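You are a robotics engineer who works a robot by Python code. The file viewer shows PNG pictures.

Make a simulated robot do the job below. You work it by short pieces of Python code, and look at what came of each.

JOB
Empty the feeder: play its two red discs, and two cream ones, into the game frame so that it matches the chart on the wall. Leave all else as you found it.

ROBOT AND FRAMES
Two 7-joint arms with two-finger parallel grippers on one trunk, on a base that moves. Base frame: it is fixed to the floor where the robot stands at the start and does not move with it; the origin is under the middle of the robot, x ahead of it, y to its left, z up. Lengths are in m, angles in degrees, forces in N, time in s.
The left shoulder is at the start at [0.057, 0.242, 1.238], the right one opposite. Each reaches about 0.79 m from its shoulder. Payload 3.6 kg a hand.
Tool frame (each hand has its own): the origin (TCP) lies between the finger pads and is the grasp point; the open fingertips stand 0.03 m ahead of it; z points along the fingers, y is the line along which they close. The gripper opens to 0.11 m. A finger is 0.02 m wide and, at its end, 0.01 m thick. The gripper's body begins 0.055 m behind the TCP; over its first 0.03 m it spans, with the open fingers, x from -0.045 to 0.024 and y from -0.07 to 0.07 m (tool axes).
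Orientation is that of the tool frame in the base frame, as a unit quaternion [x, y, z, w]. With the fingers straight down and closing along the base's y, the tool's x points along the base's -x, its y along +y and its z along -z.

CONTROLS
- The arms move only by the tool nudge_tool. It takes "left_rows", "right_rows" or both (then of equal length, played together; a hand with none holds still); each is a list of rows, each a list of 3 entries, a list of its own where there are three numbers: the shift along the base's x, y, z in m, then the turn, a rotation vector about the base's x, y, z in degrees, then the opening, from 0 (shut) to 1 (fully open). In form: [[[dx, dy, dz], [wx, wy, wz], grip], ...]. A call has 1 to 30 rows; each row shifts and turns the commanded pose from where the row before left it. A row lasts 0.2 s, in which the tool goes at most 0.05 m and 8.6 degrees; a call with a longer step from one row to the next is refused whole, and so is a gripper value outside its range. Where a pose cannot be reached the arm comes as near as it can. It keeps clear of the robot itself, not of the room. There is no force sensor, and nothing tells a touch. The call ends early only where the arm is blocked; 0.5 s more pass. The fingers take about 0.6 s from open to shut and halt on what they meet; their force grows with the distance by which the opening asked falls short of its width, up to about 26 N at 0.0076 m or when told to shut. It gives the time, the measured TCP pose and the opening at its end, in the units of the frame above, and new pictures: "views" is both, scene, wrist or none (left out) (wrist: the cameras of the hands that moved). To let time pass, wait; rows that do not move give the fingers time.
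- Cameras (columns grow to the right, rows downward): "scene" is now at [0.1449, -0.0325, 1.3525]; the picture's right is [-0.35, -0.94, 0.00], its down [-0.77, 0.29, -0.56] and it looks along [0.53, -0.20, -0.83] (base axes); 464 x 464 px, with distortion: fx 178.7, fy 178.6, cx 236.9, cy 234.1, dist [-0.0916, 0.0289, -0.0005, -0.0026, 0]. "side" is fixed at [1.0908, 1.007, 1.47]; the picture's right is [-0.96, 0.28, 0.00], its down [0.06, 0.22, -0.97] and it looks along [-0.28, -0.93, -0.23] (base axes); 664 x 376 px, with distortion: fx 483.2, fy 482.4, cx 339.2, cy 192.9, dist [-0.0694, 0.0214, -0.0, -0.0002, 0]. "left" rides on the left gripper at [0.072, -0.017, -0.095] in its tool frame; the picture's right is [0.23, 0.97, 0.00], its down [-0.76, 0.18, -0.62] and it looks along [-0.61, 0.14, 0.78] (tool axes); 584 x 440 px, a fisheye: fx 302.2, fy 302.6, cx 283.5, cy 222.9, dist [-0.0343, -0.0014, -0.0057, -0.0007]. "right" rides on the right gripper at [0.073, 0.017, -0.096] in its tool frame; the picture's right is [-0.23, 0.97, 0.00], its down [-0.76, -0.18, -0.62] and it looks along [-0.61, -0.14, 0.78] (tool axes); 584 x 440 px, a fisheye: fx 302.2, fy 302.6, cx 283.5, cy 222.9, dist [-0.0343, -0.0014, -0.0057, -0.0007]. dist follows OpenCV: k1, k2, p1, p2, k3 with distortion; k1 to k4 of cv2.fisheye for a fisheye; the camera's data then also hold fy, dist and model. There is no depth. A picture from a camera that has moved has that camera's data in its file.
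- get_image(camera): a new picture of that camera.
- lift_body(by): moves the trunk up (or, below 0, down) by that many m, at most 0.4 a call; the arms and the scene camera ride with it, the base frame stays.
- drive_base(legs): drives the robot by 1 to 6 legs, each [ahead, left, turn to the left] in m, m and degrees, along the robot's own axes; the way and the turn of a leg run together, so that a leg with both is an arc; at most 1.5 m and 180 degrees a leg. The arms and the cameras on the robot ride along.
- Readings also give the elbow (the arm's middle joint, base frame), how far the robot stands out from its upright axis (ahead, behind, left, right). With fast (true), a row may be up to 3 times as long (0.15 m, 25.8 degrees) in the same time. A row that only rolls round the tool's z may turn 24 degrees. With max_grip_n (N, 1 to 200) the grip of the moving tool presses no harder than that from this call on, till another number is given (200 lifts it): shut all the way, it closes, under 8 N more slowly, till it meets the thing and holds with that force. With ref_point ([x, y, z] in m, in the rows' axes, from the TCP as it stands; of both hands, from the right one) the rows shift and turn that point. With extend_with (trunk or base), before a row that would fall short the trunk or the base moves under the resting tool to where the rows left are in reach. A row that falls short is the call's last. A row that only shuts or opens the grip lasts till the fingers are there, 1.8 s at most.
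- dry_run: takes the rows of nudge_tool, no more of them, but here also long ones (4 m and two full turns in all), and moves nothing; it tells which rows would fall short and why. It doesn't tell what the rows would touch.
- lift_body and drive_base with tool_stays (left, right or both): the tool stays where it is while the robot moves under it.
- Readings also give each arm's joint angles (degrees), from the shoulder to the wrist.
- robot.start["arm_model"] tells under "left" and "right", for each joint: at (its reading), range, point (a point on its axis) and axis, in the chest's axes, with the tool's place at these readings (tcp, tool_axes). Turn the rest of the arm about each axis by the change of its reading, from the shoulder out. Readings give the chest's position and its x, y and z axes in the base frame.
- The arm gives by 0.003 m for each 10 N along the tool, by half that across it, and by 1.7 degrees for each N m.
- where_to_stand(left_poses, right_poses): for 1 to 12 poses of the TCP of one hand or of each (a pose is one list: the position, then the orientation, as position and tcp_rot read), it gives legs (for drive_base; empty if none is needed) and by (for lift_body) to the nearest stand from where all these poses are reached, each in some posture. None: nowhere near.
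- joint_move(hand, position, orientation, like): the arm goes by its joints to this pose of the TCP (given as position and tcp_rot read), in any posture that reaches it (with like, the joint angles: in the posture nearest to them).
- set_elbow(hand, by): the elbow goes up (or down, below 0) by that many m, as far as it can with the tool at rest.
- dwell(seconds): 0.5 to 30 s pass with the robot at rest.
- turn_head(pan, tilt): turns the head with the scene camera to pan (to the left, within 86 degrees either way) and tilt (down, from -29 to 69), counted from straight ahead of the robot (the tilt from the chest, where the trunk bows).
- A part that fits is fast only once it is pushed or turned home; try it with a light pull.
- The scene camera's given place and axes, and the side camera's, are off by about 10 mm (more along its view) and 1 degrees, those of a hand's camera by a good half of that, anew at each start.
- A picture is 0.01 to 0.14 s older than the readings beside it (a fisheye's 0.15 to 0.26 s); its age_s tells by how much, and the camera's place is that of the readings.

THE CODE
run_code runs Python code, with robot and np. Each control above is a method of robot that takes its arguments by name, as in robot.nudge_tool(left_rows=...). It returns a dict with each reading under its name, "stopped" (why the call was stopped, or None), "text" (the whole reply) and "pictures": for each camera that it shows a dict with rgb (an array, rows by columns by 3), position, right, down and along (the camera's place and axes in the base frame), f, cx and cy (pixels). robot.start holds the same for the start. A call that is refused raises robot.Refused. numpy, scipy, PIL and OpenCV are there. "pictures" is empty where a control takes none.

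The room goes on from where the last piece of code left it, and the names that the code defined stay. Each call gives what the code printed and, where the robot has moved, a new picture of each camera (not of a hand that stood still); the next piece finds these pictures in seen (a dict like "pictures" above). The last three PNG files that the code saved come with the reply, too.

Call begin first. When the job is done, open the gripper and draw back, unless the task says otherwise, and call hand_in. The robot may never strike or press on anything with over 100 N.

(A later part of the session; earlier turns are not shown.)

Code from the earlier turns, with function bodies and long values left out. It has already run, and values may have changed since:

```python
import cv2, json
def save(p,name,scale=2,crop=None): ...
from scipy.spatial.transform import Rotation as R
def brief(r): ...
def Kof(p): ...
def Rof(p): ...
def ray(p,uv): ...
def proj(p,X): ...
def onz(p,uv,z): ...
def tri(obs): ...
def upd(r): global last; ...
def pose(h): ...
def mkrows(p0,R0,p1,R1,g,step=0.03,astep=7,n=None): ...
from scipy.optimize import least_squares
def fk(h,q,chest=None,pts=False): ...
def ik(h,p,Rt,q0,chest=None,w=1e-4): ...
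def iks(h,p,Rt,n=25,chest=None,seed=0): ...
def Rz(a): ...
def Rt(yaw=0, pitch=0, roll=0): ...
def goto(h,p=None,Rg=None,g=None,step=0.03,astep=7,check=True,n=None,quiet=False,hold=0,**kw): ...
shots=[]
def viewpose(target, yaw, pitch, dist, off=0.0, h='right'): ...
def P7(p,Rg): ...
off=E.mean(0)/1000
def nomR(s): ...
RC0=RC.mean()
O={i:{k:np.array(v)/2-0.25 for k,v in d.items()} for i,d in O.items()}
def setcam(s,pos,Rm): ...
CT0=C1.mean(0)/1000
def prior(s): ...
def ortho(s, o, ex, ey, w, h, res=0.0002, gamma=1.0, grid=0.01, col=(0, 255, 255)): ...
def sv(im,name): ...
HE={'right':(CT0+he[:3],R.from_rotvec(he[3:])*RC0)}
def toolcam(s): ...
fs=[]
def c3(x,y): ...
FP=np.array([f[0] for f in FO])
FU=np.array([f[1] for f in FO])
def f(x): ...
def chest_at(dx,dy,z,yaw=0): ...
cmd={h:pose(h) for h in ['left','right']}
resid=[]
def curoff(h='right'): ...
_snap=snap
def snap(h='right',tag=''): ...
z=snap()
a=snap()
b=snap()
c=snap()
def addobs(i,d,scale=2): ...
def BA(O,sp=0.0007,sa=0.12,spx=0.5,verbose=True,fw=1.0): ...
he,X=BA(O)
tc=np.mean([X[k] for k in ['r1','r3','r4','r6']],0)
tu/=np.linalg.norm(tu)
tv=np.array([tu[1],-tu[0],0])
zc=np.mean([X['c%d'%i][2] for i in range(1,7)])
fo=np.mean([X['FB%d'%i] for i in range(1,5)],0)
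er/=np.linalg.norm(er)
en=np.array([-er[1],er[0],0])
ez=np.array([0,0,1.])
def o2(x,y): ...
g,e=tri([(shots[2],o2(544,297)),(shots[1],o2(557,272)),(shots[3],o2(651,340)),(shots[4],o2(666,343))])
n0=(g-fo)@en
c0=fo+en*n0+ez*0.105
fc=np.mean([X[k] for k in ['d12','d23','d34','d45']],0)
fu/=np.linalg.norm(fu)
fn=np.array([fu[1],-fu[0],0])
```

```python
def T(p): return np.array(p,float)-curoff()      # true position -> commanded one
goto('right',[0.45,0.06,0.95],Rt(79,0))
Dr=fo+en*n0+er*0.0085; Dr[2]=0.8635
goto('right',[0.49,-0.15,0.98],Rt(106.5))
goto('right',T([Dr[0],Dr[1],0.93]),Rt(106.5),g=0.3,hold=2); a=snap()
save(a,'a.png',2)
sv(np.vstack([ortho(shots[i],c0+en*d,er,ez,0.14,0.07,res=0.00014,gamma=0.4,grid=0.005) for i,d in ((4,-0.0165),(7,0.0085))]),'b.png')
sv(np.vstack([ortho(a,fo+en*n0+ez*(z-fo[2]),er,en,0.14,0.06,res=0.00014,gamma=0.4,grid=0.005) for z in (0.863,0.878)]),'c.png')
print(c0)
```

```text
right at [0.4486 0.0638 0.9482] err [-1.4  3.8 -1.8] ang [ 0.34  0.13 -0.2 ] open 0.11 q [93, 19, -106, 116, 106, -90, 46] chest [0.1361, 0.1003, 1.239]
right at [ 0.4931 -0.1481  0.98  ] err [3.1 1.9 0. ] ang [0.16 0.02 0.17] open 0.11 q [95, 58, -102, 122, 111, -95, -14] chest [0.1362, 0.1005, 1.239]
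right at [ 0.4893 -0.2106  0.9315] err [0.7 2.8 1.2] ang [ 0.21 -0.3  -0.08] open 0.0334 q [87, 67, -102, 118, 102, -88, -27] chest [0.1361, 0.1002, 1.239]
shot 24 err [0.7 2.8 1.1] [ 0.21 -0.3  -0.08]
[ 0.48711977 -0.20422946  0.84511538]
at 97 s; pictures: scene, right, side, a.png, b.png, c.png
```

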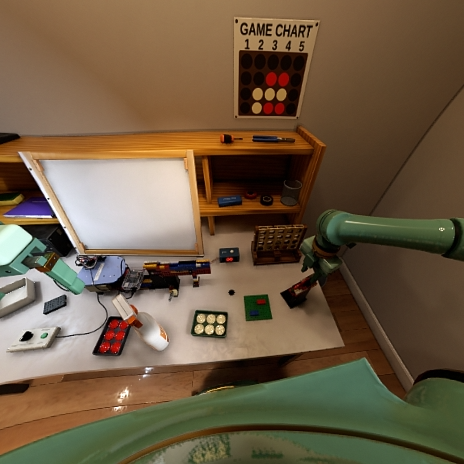

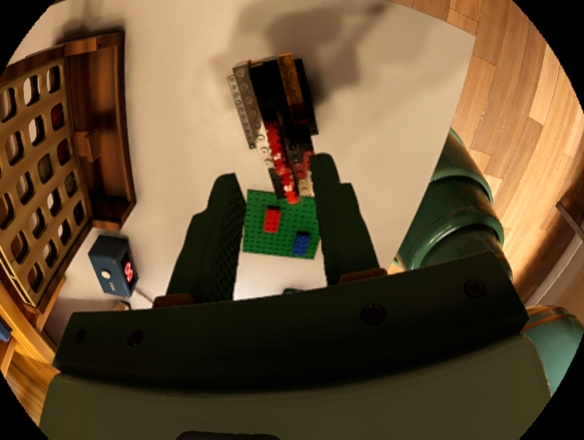

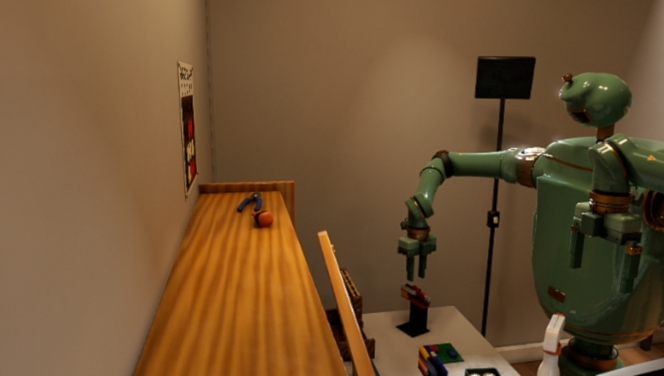

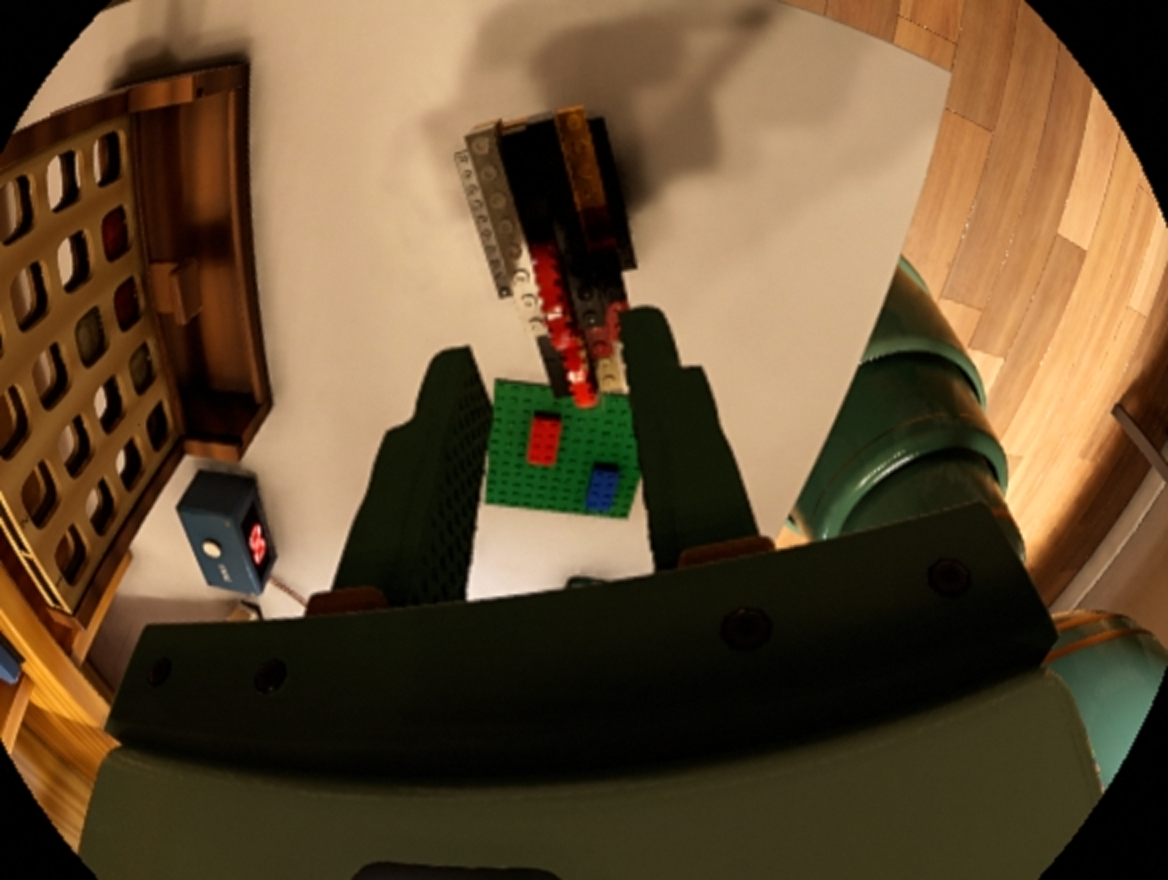

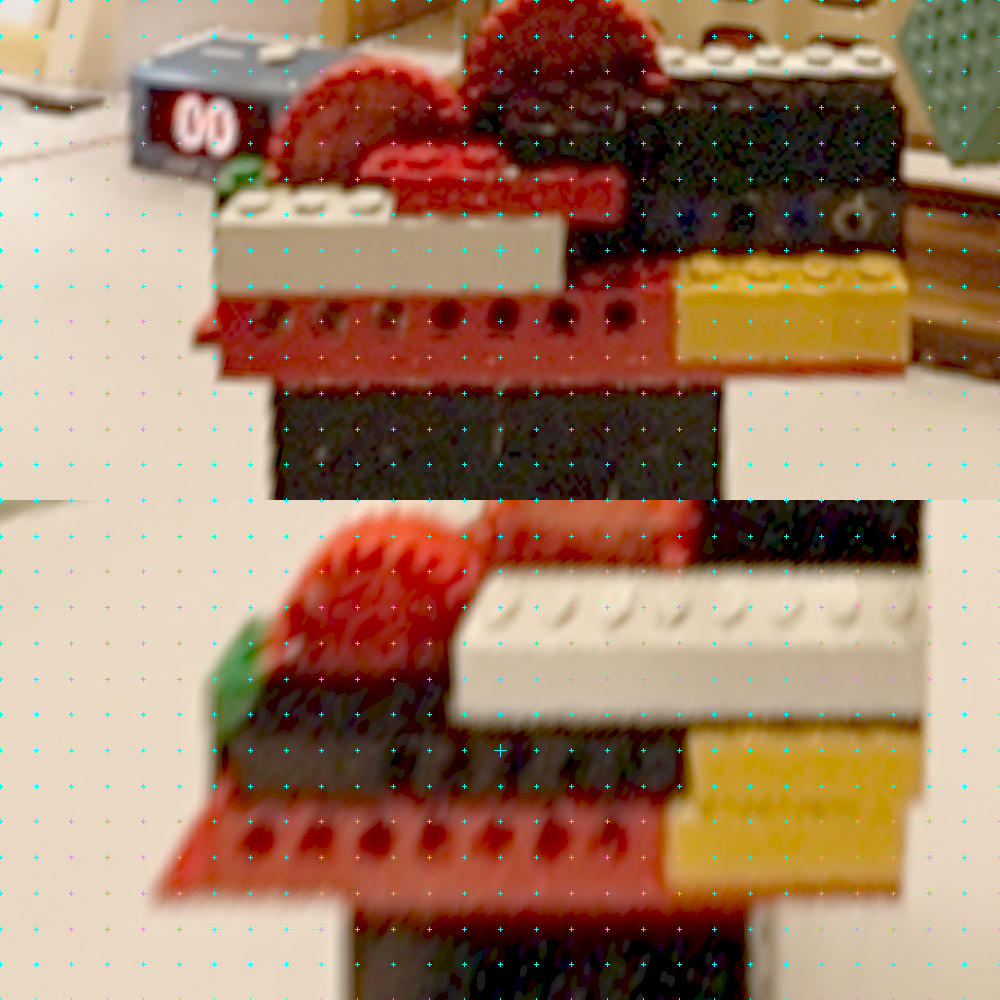

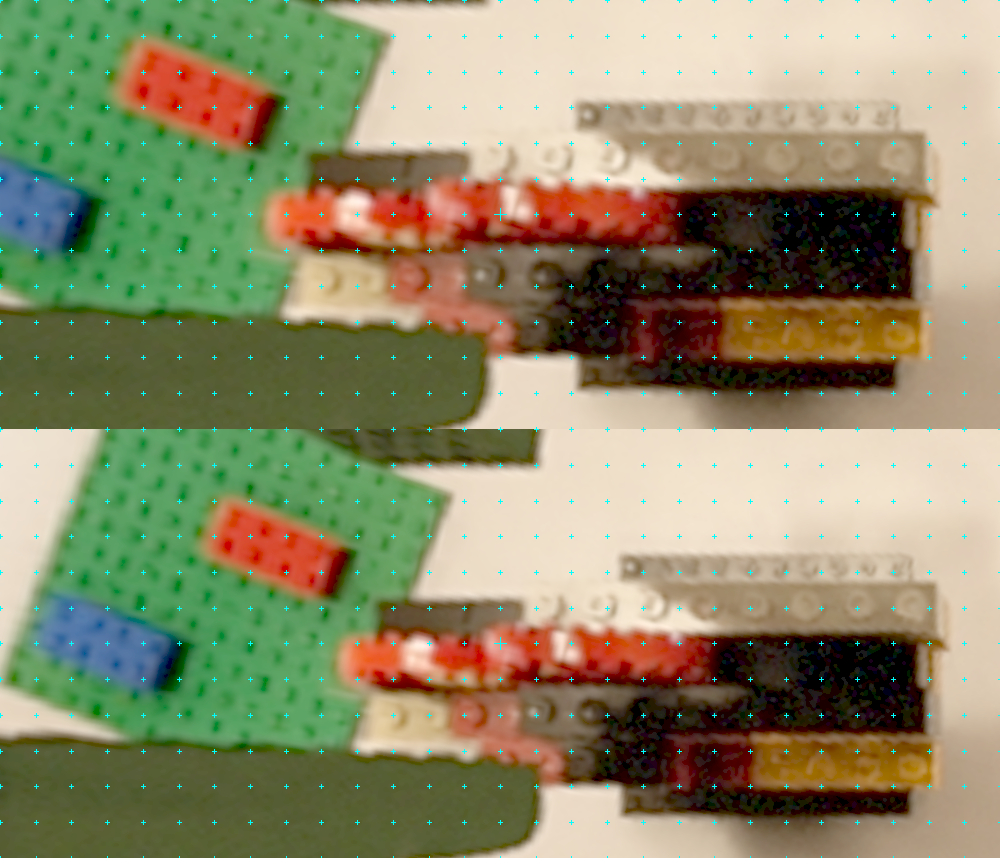

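```python
Dr=fo+en*(n0-0.0008)+er*0.009
goto('right',T([Dr[0],Dr[1],0.897]),Rt(106.5),g=0.2,step=0.01); a=snap()
print(a['bp']-[Dr[0],Dr[1],0.897])
save((255*(a['rgb']/255.)**0.6).astype(np.uint8),'a.png',5,(190,90,390,270))
```

```text
right at [ 0.4906 -0.2133  0.898 ] err [2.6 1.1 1. ] ang [ 0.18 -0.14 -0.08] open 0.0224 q [82, 65, -103, 115, 97, -83, -29] chest [0.136, 0.1002, 1.239]
shot 25 err [2.7 1.1 1. ] [ 0.18 -0.14 -0.08]
[1.34520560e-03 1.08085721e-05 1.30513588e-04]
at 99 s; pictures: scene, right, side, a.png
```

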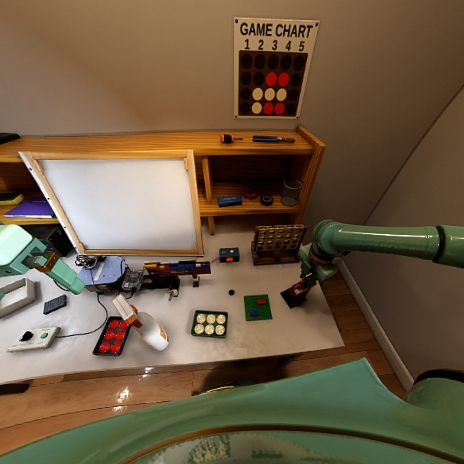

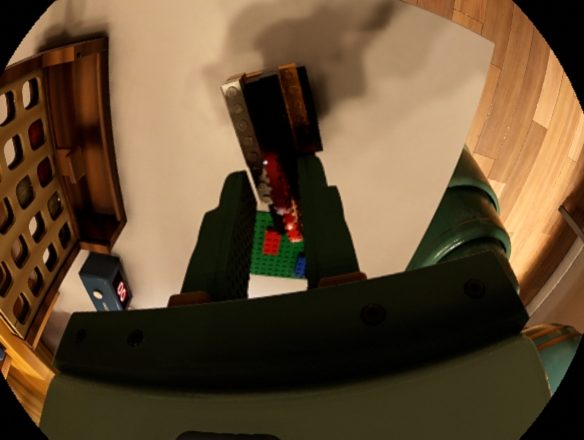

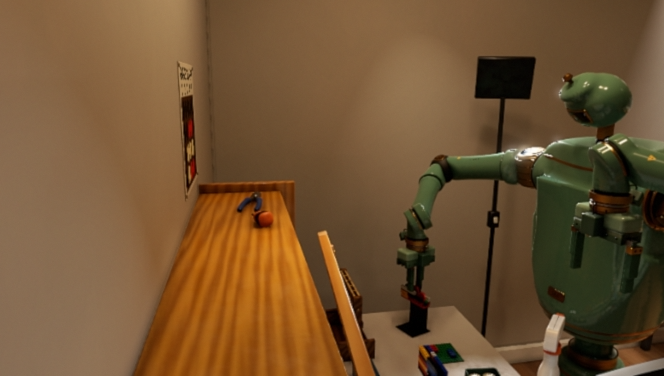

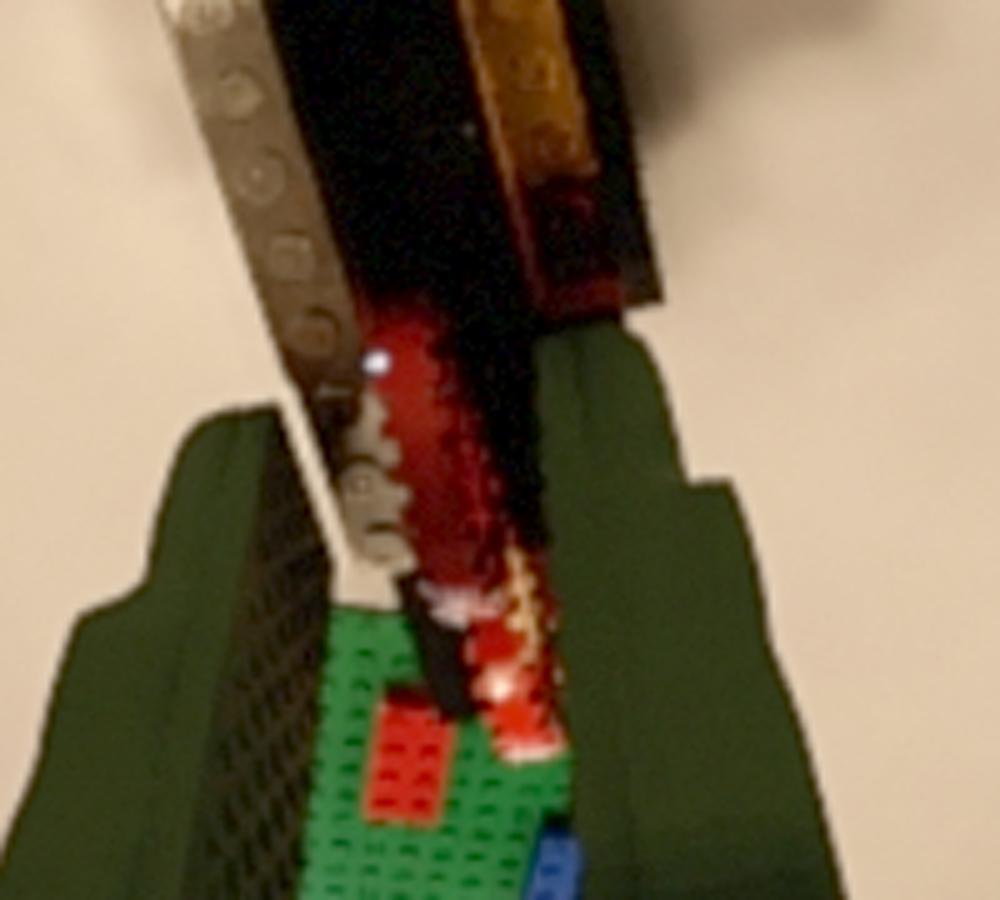

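```python
def circ(c,n,r=0.0165,N=90):
    n=np.array(n,float);n/=np.linalg.norm(n); a=np.cross(n,[0.3,0.5,0.8]);a/=np.linalg.norm(a);b=np.cross(n,a);t=np.linspace(0,2*np.pi,N)[:,None]
    return np.array(c)+r*(np.cos(t)*a+np.sin(t)*b)
def overlay(s,curves,crop,scale=6,gamma=0.6,cam=None,cols=((0,255,255),(255,255,0),(0,255,0),(255,0,255))):
    im=(255*(s['rgb']/255.)**gamma).astype(np.uint8)[crop[1]:crop[3],crop[0]:crop[2]]
    im=np.ascontiguousarray(cv2.resize(im,None,fx=scale,fy=scale,interpolation=cv2.INTER_CUBIC))
    for i,cv in enumerate(curves):
        uv=(proj(cam or s,cv)-crop[:2]+0.5)*scale-0.5
        cv2.polylines(im,[np.round(uv*8).astype(np.int32)],False,cols[i%len(cols)],1,cv2.LINE_AA,3)
    return im
def seg(pts,n=12):
    pts=np.array(pts,float); return np.concatenate([np.linspace(pts[i],pts[i+1],n) for i in range(len(pts)-1)])
def pads(w): return [seg([[0.01,y,0.0],[0.01,y,0.03],[-0.01,y,0.03],[-0.01,y,0]]) for y in (-w/2,w/2)]
cur=[circ([0,y,0.0345],[0,1,0]) for y in (-0.0035,0.0035)]+pads(a['open'])
sv(overlay(a,cur,(230,130,330,250),9,cam=toolcam(a)),'a.png')
```

```text
at 99 s; pictures: a.png
```

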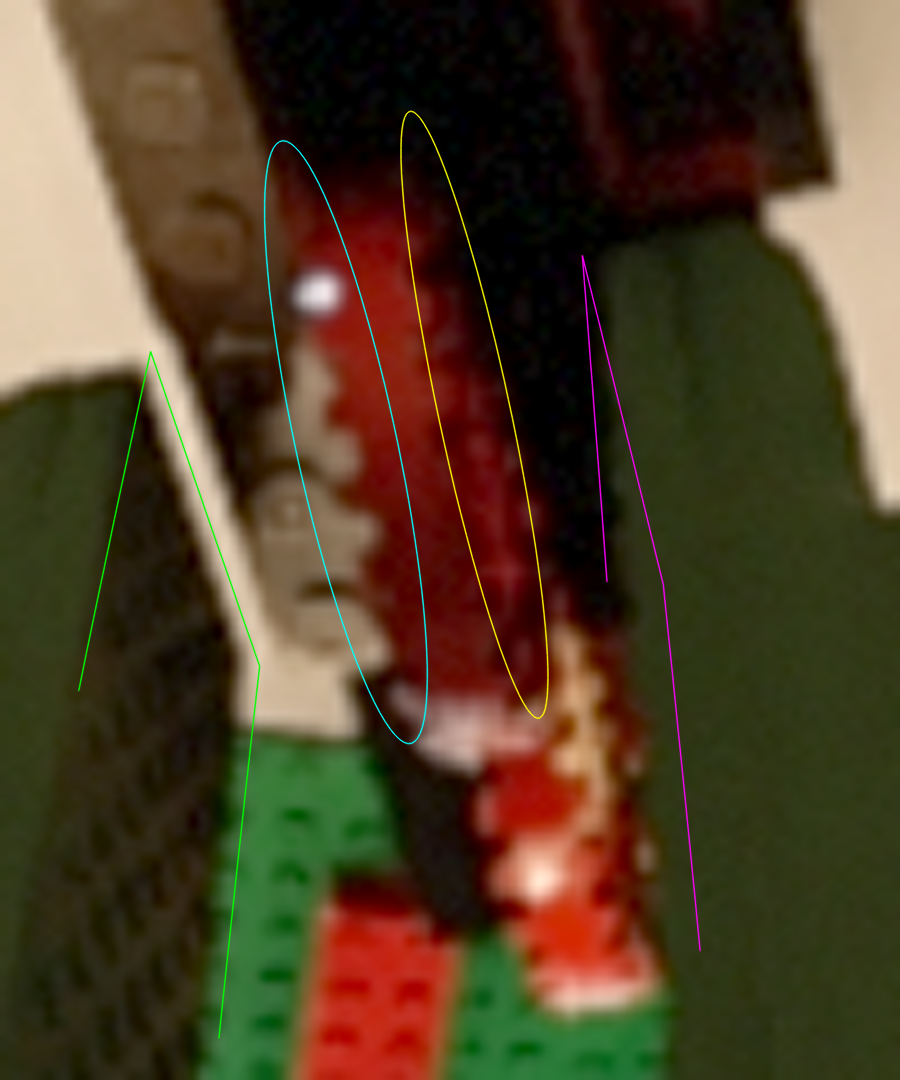

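```python
goto('right',cmd['right'][0]-en*0.0012-er*0.001,quiet=True)
goto('right',g=0,hold=6,max_grip_n=12); a=snap()
goto('right',cmd['right'][0]+[0,0,0.006],step=0.003,quiet=True)
goto('right',cmd['right'][0]+[0,0,0.04],step=0.01); b=snap()
sv(np.hstack([overlay(s,[circ([0,y,0.0345],[0,1,0]) for y in (-0.0035,0.0035)],(220,100,340,250),5,cam=toolcam(s)) for s in (a,b)]),'a.png')
```

```text
right at [ 0.488  -0.2131  0.897 ] err [ 1.5  0.7 -0. ] ang [-0.18  0.14  0.17] open 0.0058 q [82, 65, -103, 115, 97, -83, -29] chest [0.1358, 0.1004, 1.239]
shot 26 err [ 1.6  0.7 -0. ] [-0.18  0.14  0.17]
right at [ 0.4863 -0.2116  0.9412] err [-0.2  2.2 -1.8] ang [-0.18  0.14  0.17] open 0.0058 q [88, 68, -101, 119, 104, -90, -26] chest [0.136, 0.1002, 1.239]
shot 27 err [-0.   2.3 -2. ] [-0.12  0.23  0.17]
at 106 s; pictures: scene, right, side, a.png
```

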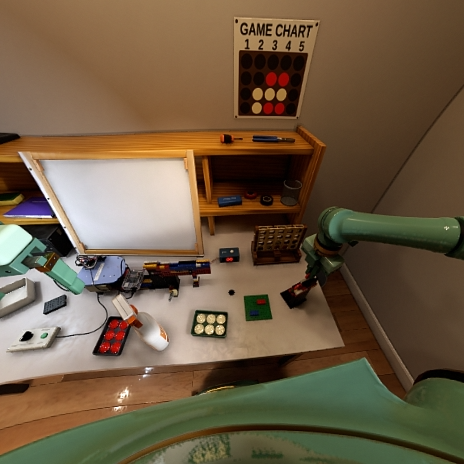

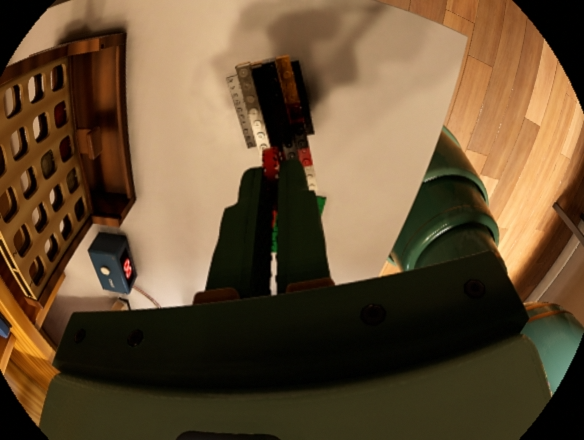

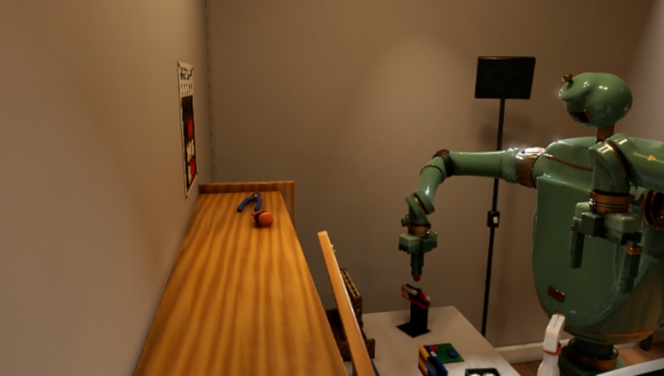

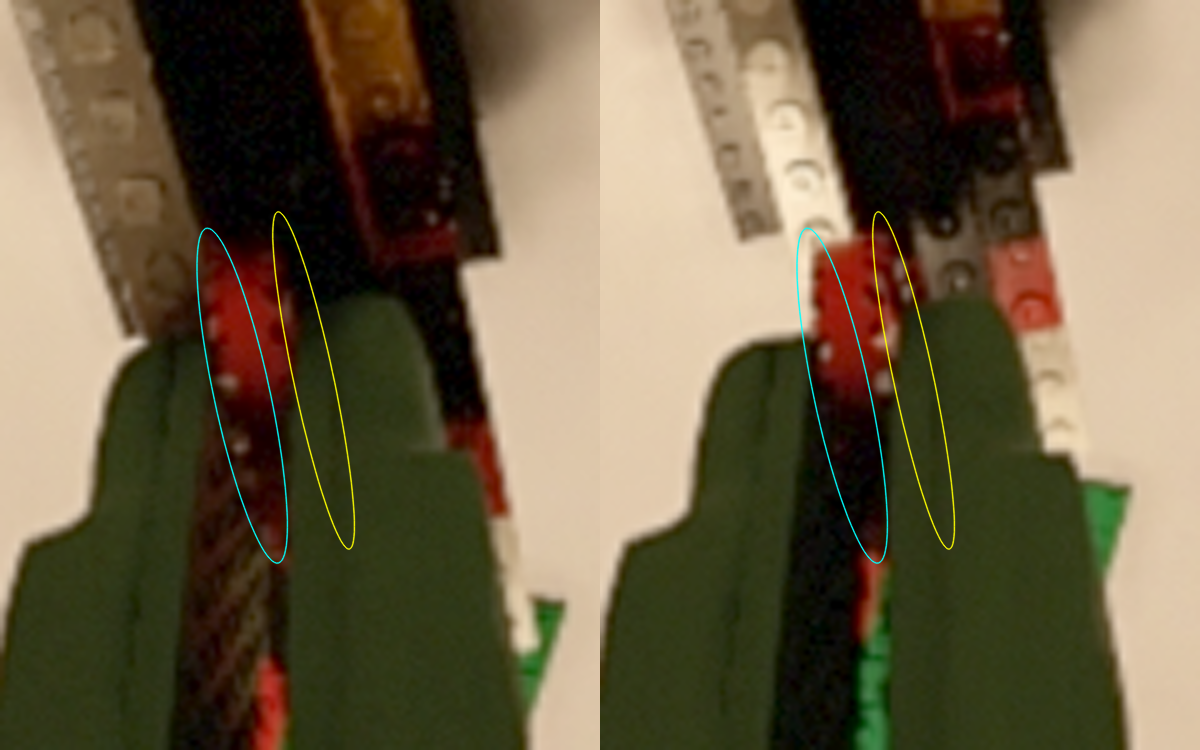

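```python
print('shelf corner',tri([(shots[11],o2(383,528)),(shots[12],o2(347,508)),(shots[13],o2(163,420))]))
fyaw=-4.85; fn=Rz(fyaw).apply([1,0,0]); fu=Rz(fyaw).apply([0,1,0]); fc=np.array([0.70309,-0.18853,0.9226])+fn*0.0004
def col(i): return fc+fu*(3-i)*0.0366
goto('right',cmd['right'][0]+[0,0,0.06])
goto('right',T(col(3)+[-0.05,0,0.085]),Rt(90+fyaw),step=0.025)
goto('right',T(col(3)+[0,0,0.068]),Rt(90+fyaw),step=0.015); a=snap()
def slots():
    out=[]
    for i in range(1,6):
        c=col(i); out.append(seg([c+fu*u*0.0171+fn*v*0.0044 for u,v in ((1,1),(1,-1),(-1,-1),(-1,1),(1,1))]))
    return out
sv(overlay(a,slots(),(160,20,400,300),4,cols=[(0,255,255)]),'a.png')
```

```text
shelf corner (array([ 0.8306, -0.3332,  0.8802]), [[-0.0, 0.2], [0.1, 0.8], [0.4, -1.1]])
right at [ 0.491  -0.213   1.0015] err [ 4.5  0.8 -1.5] ang [-0.12  0.23  0.17] open 0.0058 q [96, 69, -99, 121, 115, -98, -24] chest [0.1355, 0.1012, 1.2431]
right at [ 0.6507 -0.1913  1.0058] err [-1.1 -1.1 -1.9] ang [ 0.24 -0.09  0.23] open 0.0058 q [96, 44, -98, 80, 122, -98, -19] chest [0.1358, 0.1011, 1.2432]
right at [ 0.7028 -0.19    0.9901] err [ 0.7 -0.1 -0.8] ang [ 0.16 -0.17  0.39] open 0.0058 q [92, 33, -96, 59, 121, -98, -30] chest [0.1356, 0.1011, 1.2432]
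shot 28 err [ 0.6 -0.2 -1.3] [ 0.16 -0.17  0.39]
at 111 s; pictures: scene, right, side, a.png
```

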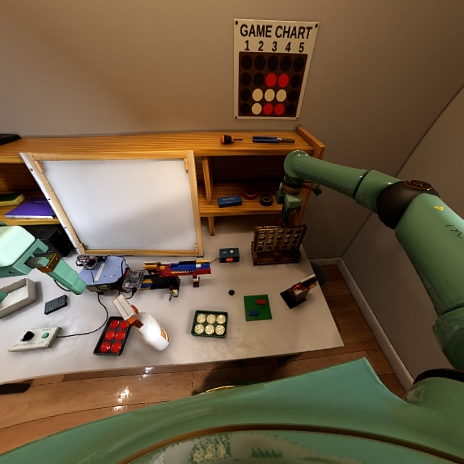

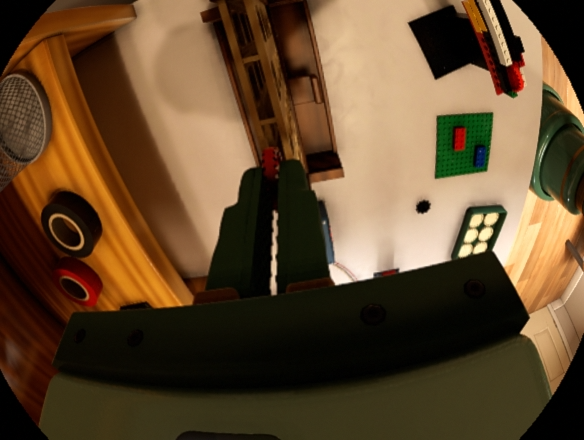

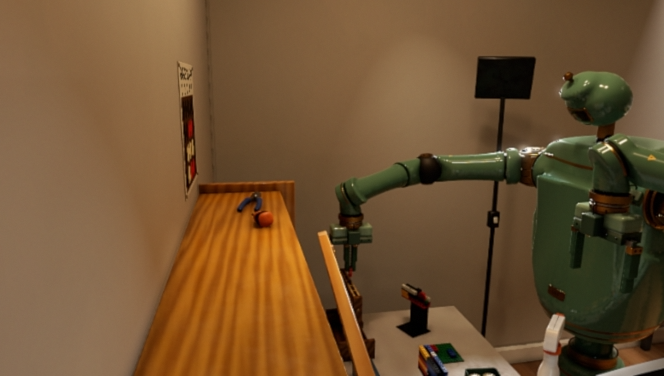

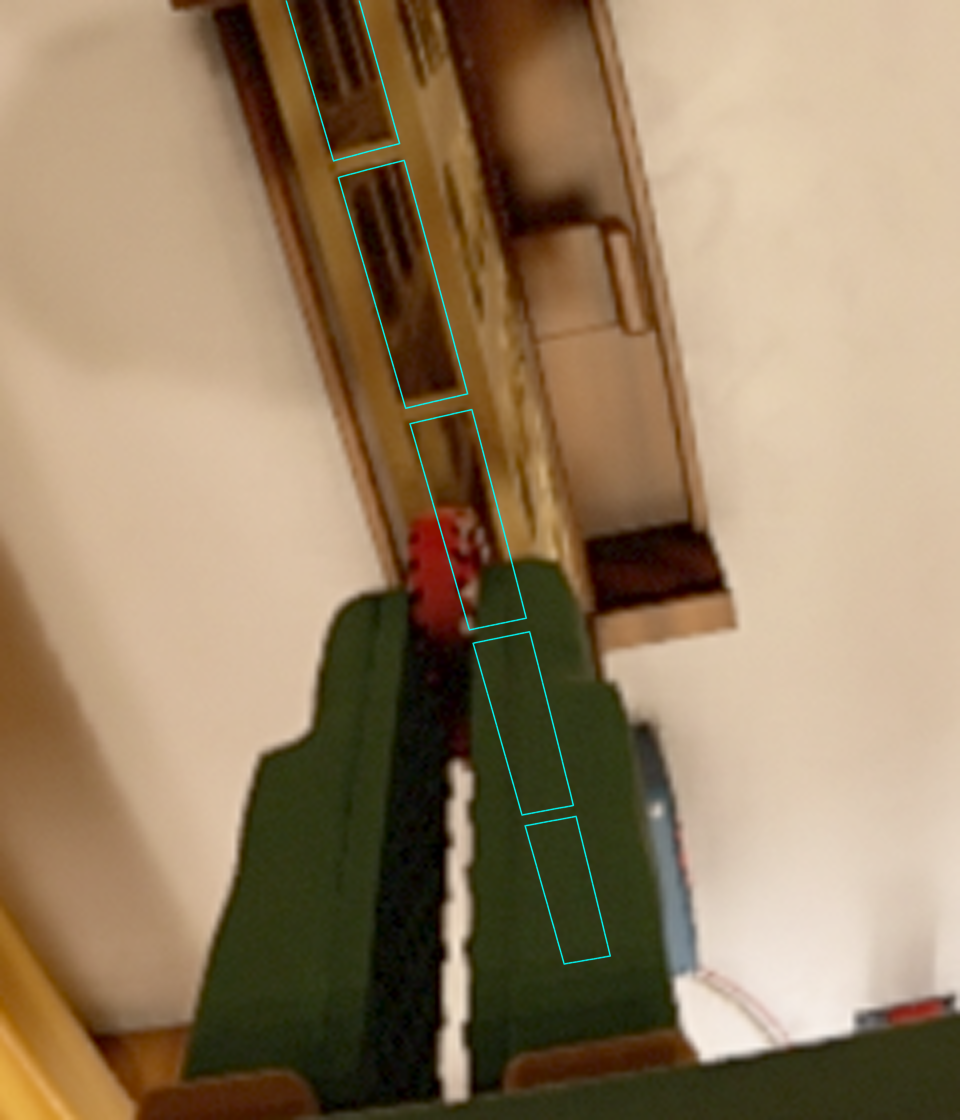

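```python
def slotview(s,pt_tool,w=0.12,h=0.03,res=0.0001,shift=0.03):
    c=s['bp']+s['bR'].apply(pt_tool); print('disc centre',c.round(4),'u,n,z from col3',((c-fc)@fu*1000).round(1),((c-fc)@fn*1000).round(1),((c-fc)[2]*1000).round(1)); c[2]=fc[2]
    return ortho(s,c-fu*shift,-fu,fn,w,h,res=res,gamma=0.6,grid=0.005)
i1=slotview(a,[0,0,0.0345])
goto('right',cmd['right'][0]+[0,0,-0.013],step=0.007); b=snap()
i2=slotview(b,[0,0,0.0345])
sv(np.vstack([i1,i2]),'a.png')
sv(overlay(b,slots(),(220,70,340,220),7,cols=[(0,255,255)]),'b.png')
```

```text
disc centre [ 0.7033 -0.1897  0.9556] u,n,z from col3 -1.1 -0.1 33.0
right at [ 0.7016 -0.1887  0.9764] err [-0.5  1.2 -1.5] ang [ 0.16 -0.17  0.39] open 0.0058 q [91, 32, -95, 58, 120, -96, -31] chest [0.1358, 0.1012, 1.2432]
shot 29 err [-0.5  1.1 -1.5] [ 0.16 -0.17  0.39]
disc centre [ 0.7029 -0.1889  0.9417] u,n,z from col3 -0.4 -0.5 19.1
at 112 s; pictures: scene, right, side, a.png, b.png
```

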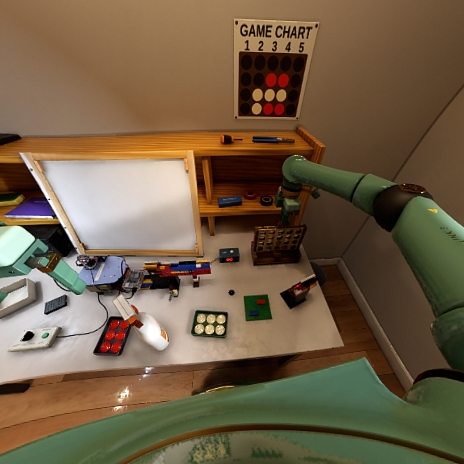

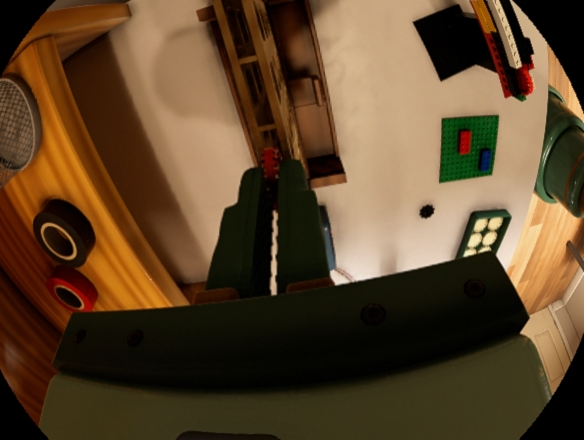

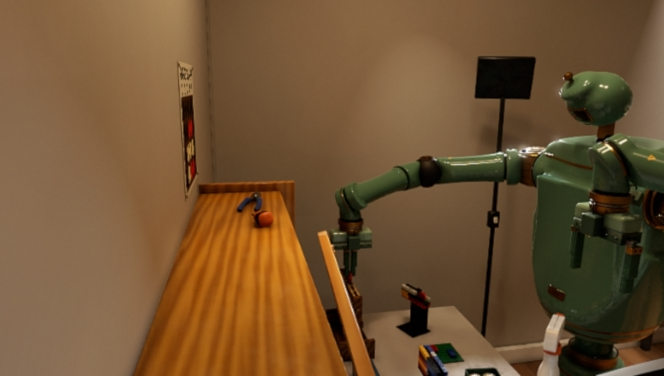

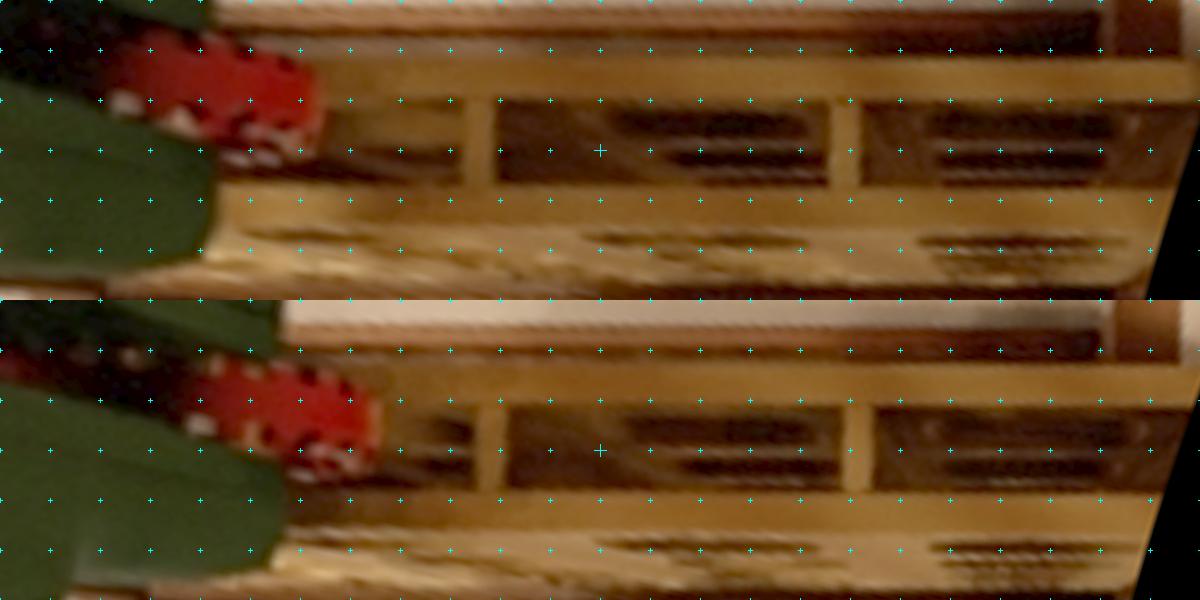

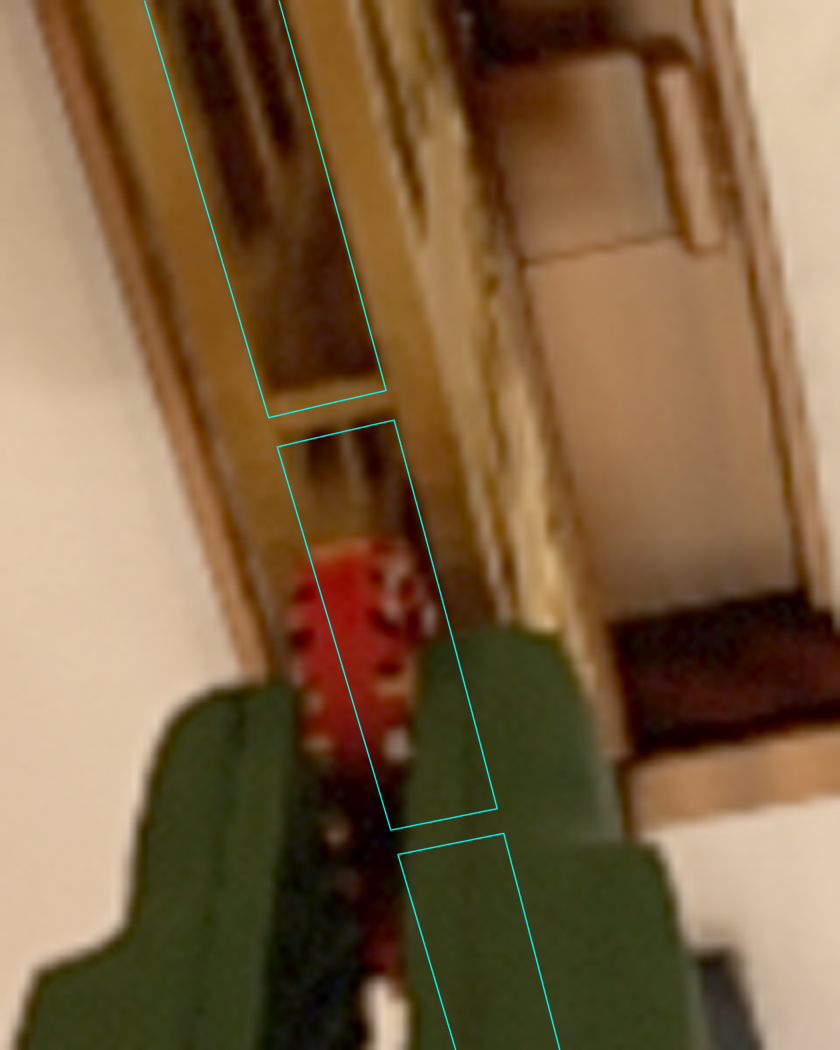

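```python
goto('right',cmd['right'][0]+fn*0.0005-fu*0.0017,quiet=True)
goto('right',cmd['right'][0]+[0,0,-0.006],step=0.002); a=snap()
goto('right',cmd['right'][0]+[0,0,-0.006],step=0.002); b=snap()
sv(np.vstack([slotview(s,[0,0,0.0345]) for s in (a,b)]),'a.png')
sv(np.hstack([overlay(s,slots(),(220,70,340,220),5,cols=[(0,255,255)]) for s in (a,b)]),'b.png')
```

```text
right at [ 0.7034 -0.1893  0.9702] err [ 0.9  2.4 -1.7] ang [ 0.16 -0.17  0.39] open 0.0058 q [90, 33, -95, 57, 119, -96, -31] chest [0.1358, 0.1011, 1.2432]
shot 30 err [ 0.9  2.4 -1.7] [ 0.16 -0.17  0.39]
right at [ 0.7033 -0.1907  0.9642] err [ 0.8  1.  -1.7] ang [ 0.16 -0.17  0.39] open 0.0058 q [89, 32, -95, 56, 119, -95, -32] chest [0.1358, 0.1011, 1.2432]
shot 31 err [ 0.8  1.3 -1.6] [ 0.16 -0.17  0.39]
disc centre [ 0.7032 -0.1895  0.9357] u,n,z from col3 -1.0 -0.2 13.1
disc centre [ 0.703  -0.1902  0.9295] u,n,z from col3 -1.7 -0.3 6.9
at 116 s; pictures: scene, right, side, a.png, b.png
```

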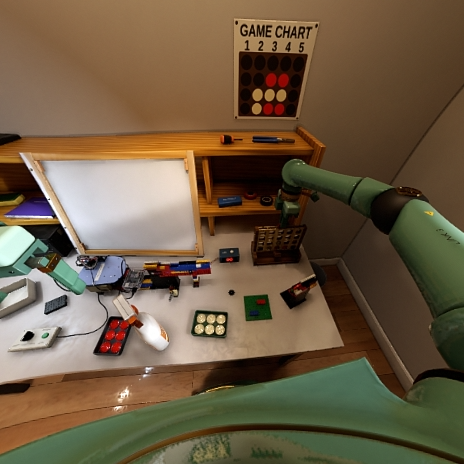

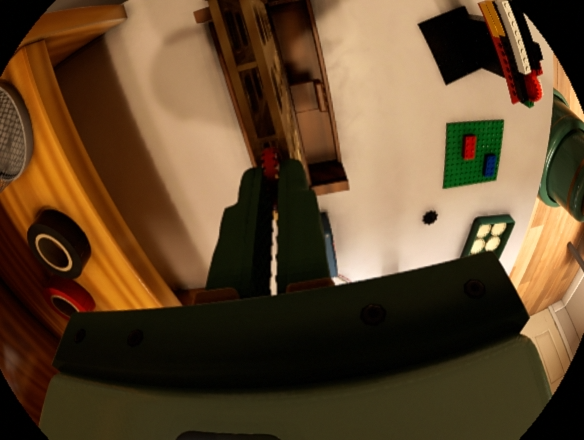

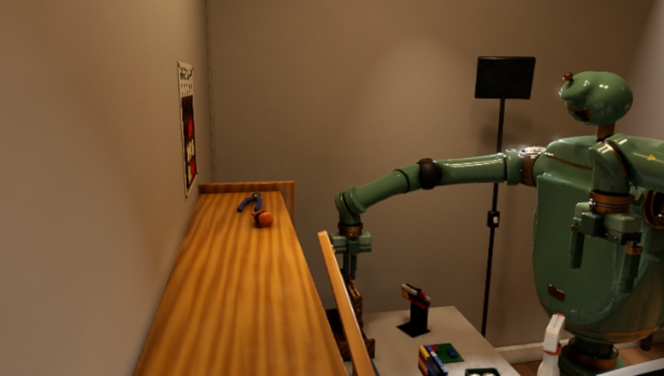

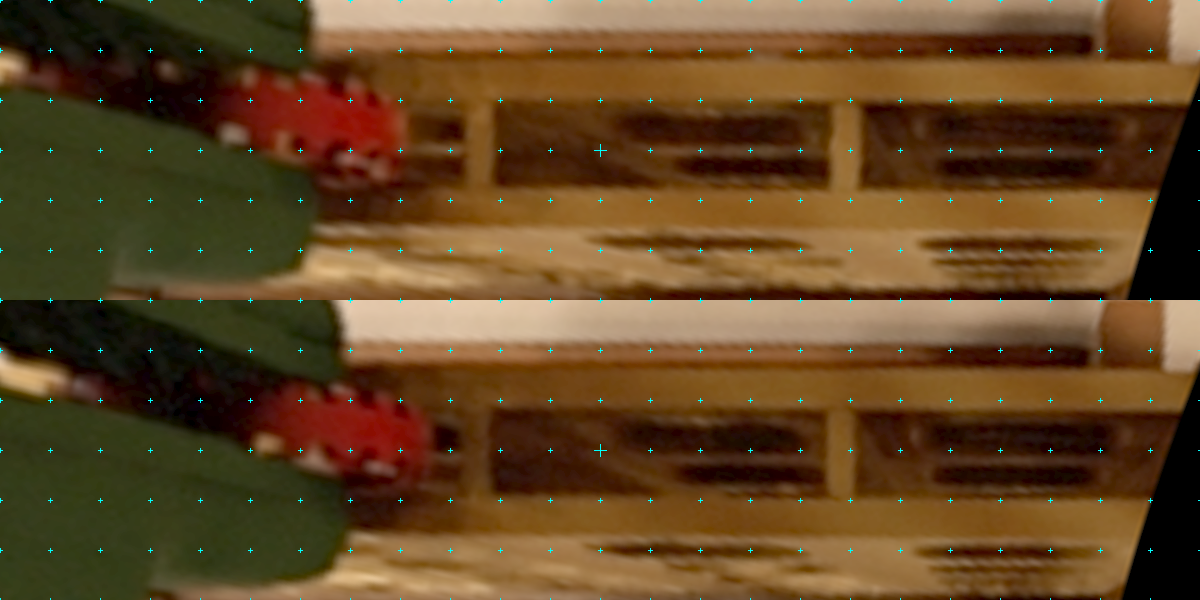

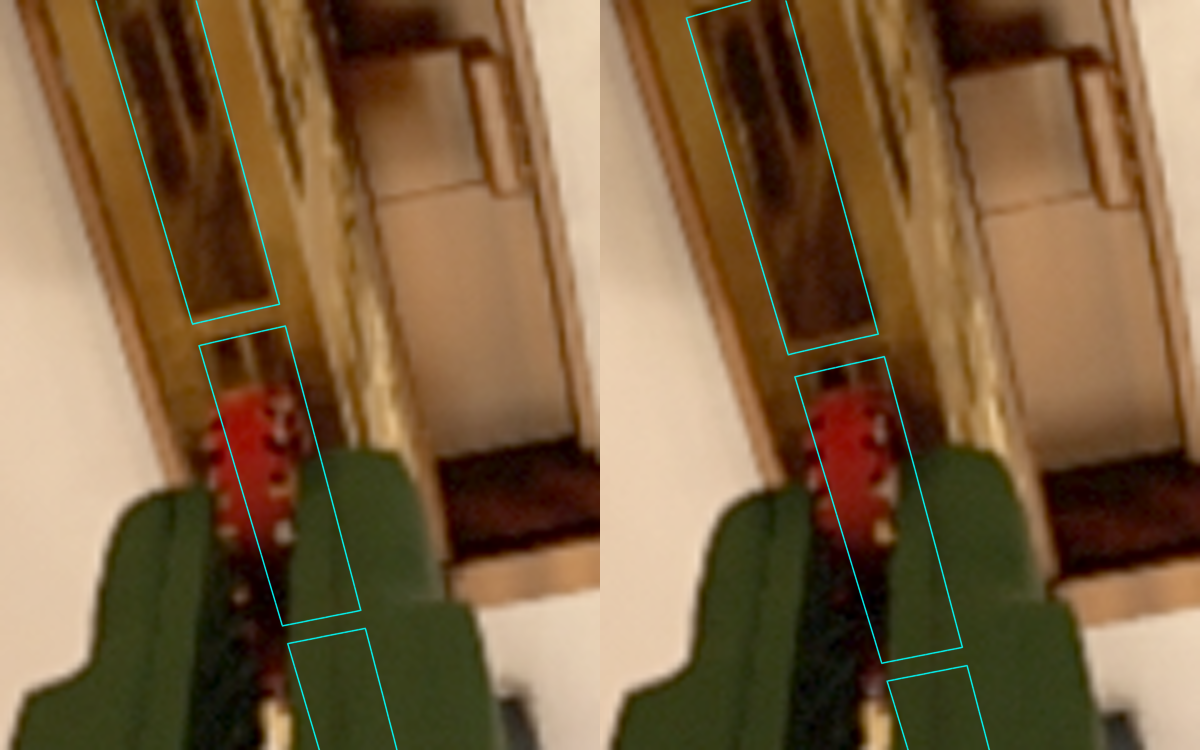

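```python
goto('right',cmd['right'][0]+[0,0,-0.003],step=0.002)
goto('right',g=0.15,hold=5); a=snap()
goto('right',cmd['right'][0]+[0,0,0.04],step=0.015)
goto('right',T([0.56,-0.17,1.0]),Rt(20,-15),g=1)
goto('right',T([0.585,-0.16,0.93]),Rt(0,-35)); b=snap()
save(a,'a.png',4,(160,20,400,300)); save((255*(b['rgb'][::-1,::-1]/255.)**0.6).astype(np.uint8),'b.png',2)
```

```text
right at [ 0.7029 -0.1914  0.9604] err [ 0.4  0.3 -2.5] ang [ 0.16 -0.17  0.39] open 0.0058 q [89, 32, -95, 56, 118, -95, -32] chest [0.1358, 0.1012, 1.2432]
right at [ 0.7029 -0.1913  0.9603] err [ 0.4  0.4 -2.6] ang [ 0.23 -0.25 -0.18] open 0.0168 q [89, 32, -95, 56, 118, -95, -32] chest [0.1358, 0.1012, 1.2432]
shot 32 err [ 0.4  0.4 -2.6] [ 0.23 -0.25 -0.18]
right at [ 0.7026 -0.1897  1.0001] err [ 0.1  2.  -2.8] ang [ 0.23 -0.25 -0.18] open 0.0168 q [93, 33, -94, 59, 122, -100, -29] chest [0.1358, 0.1012, 1.2432]
right at [ 0.5595 -0.1694  0.999 ] err [-0.   1.7 -2.9] ang [ 0.17 -0.14  0.12] open 0.1097 q [100, 62, -106, 117, 99, -78, 60] chest [0.1351, 0.1004, 1.2395]
right at [ 0.5858 -0.1589  0.9295] err [ 1.2  2.4 -2.5] ang [-0.15  0.09 -0.29] open 0.1097 q [84, 58, -106, 119, 54, -71, 100] chest [0.1353, 0.1004, 1.2395]
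shot 33 err [ 1.2  2.4 -2.5] [-0.18  0.09 -0.18]
at 124 s; pictures: scene, right, side, a.png, b.png
```

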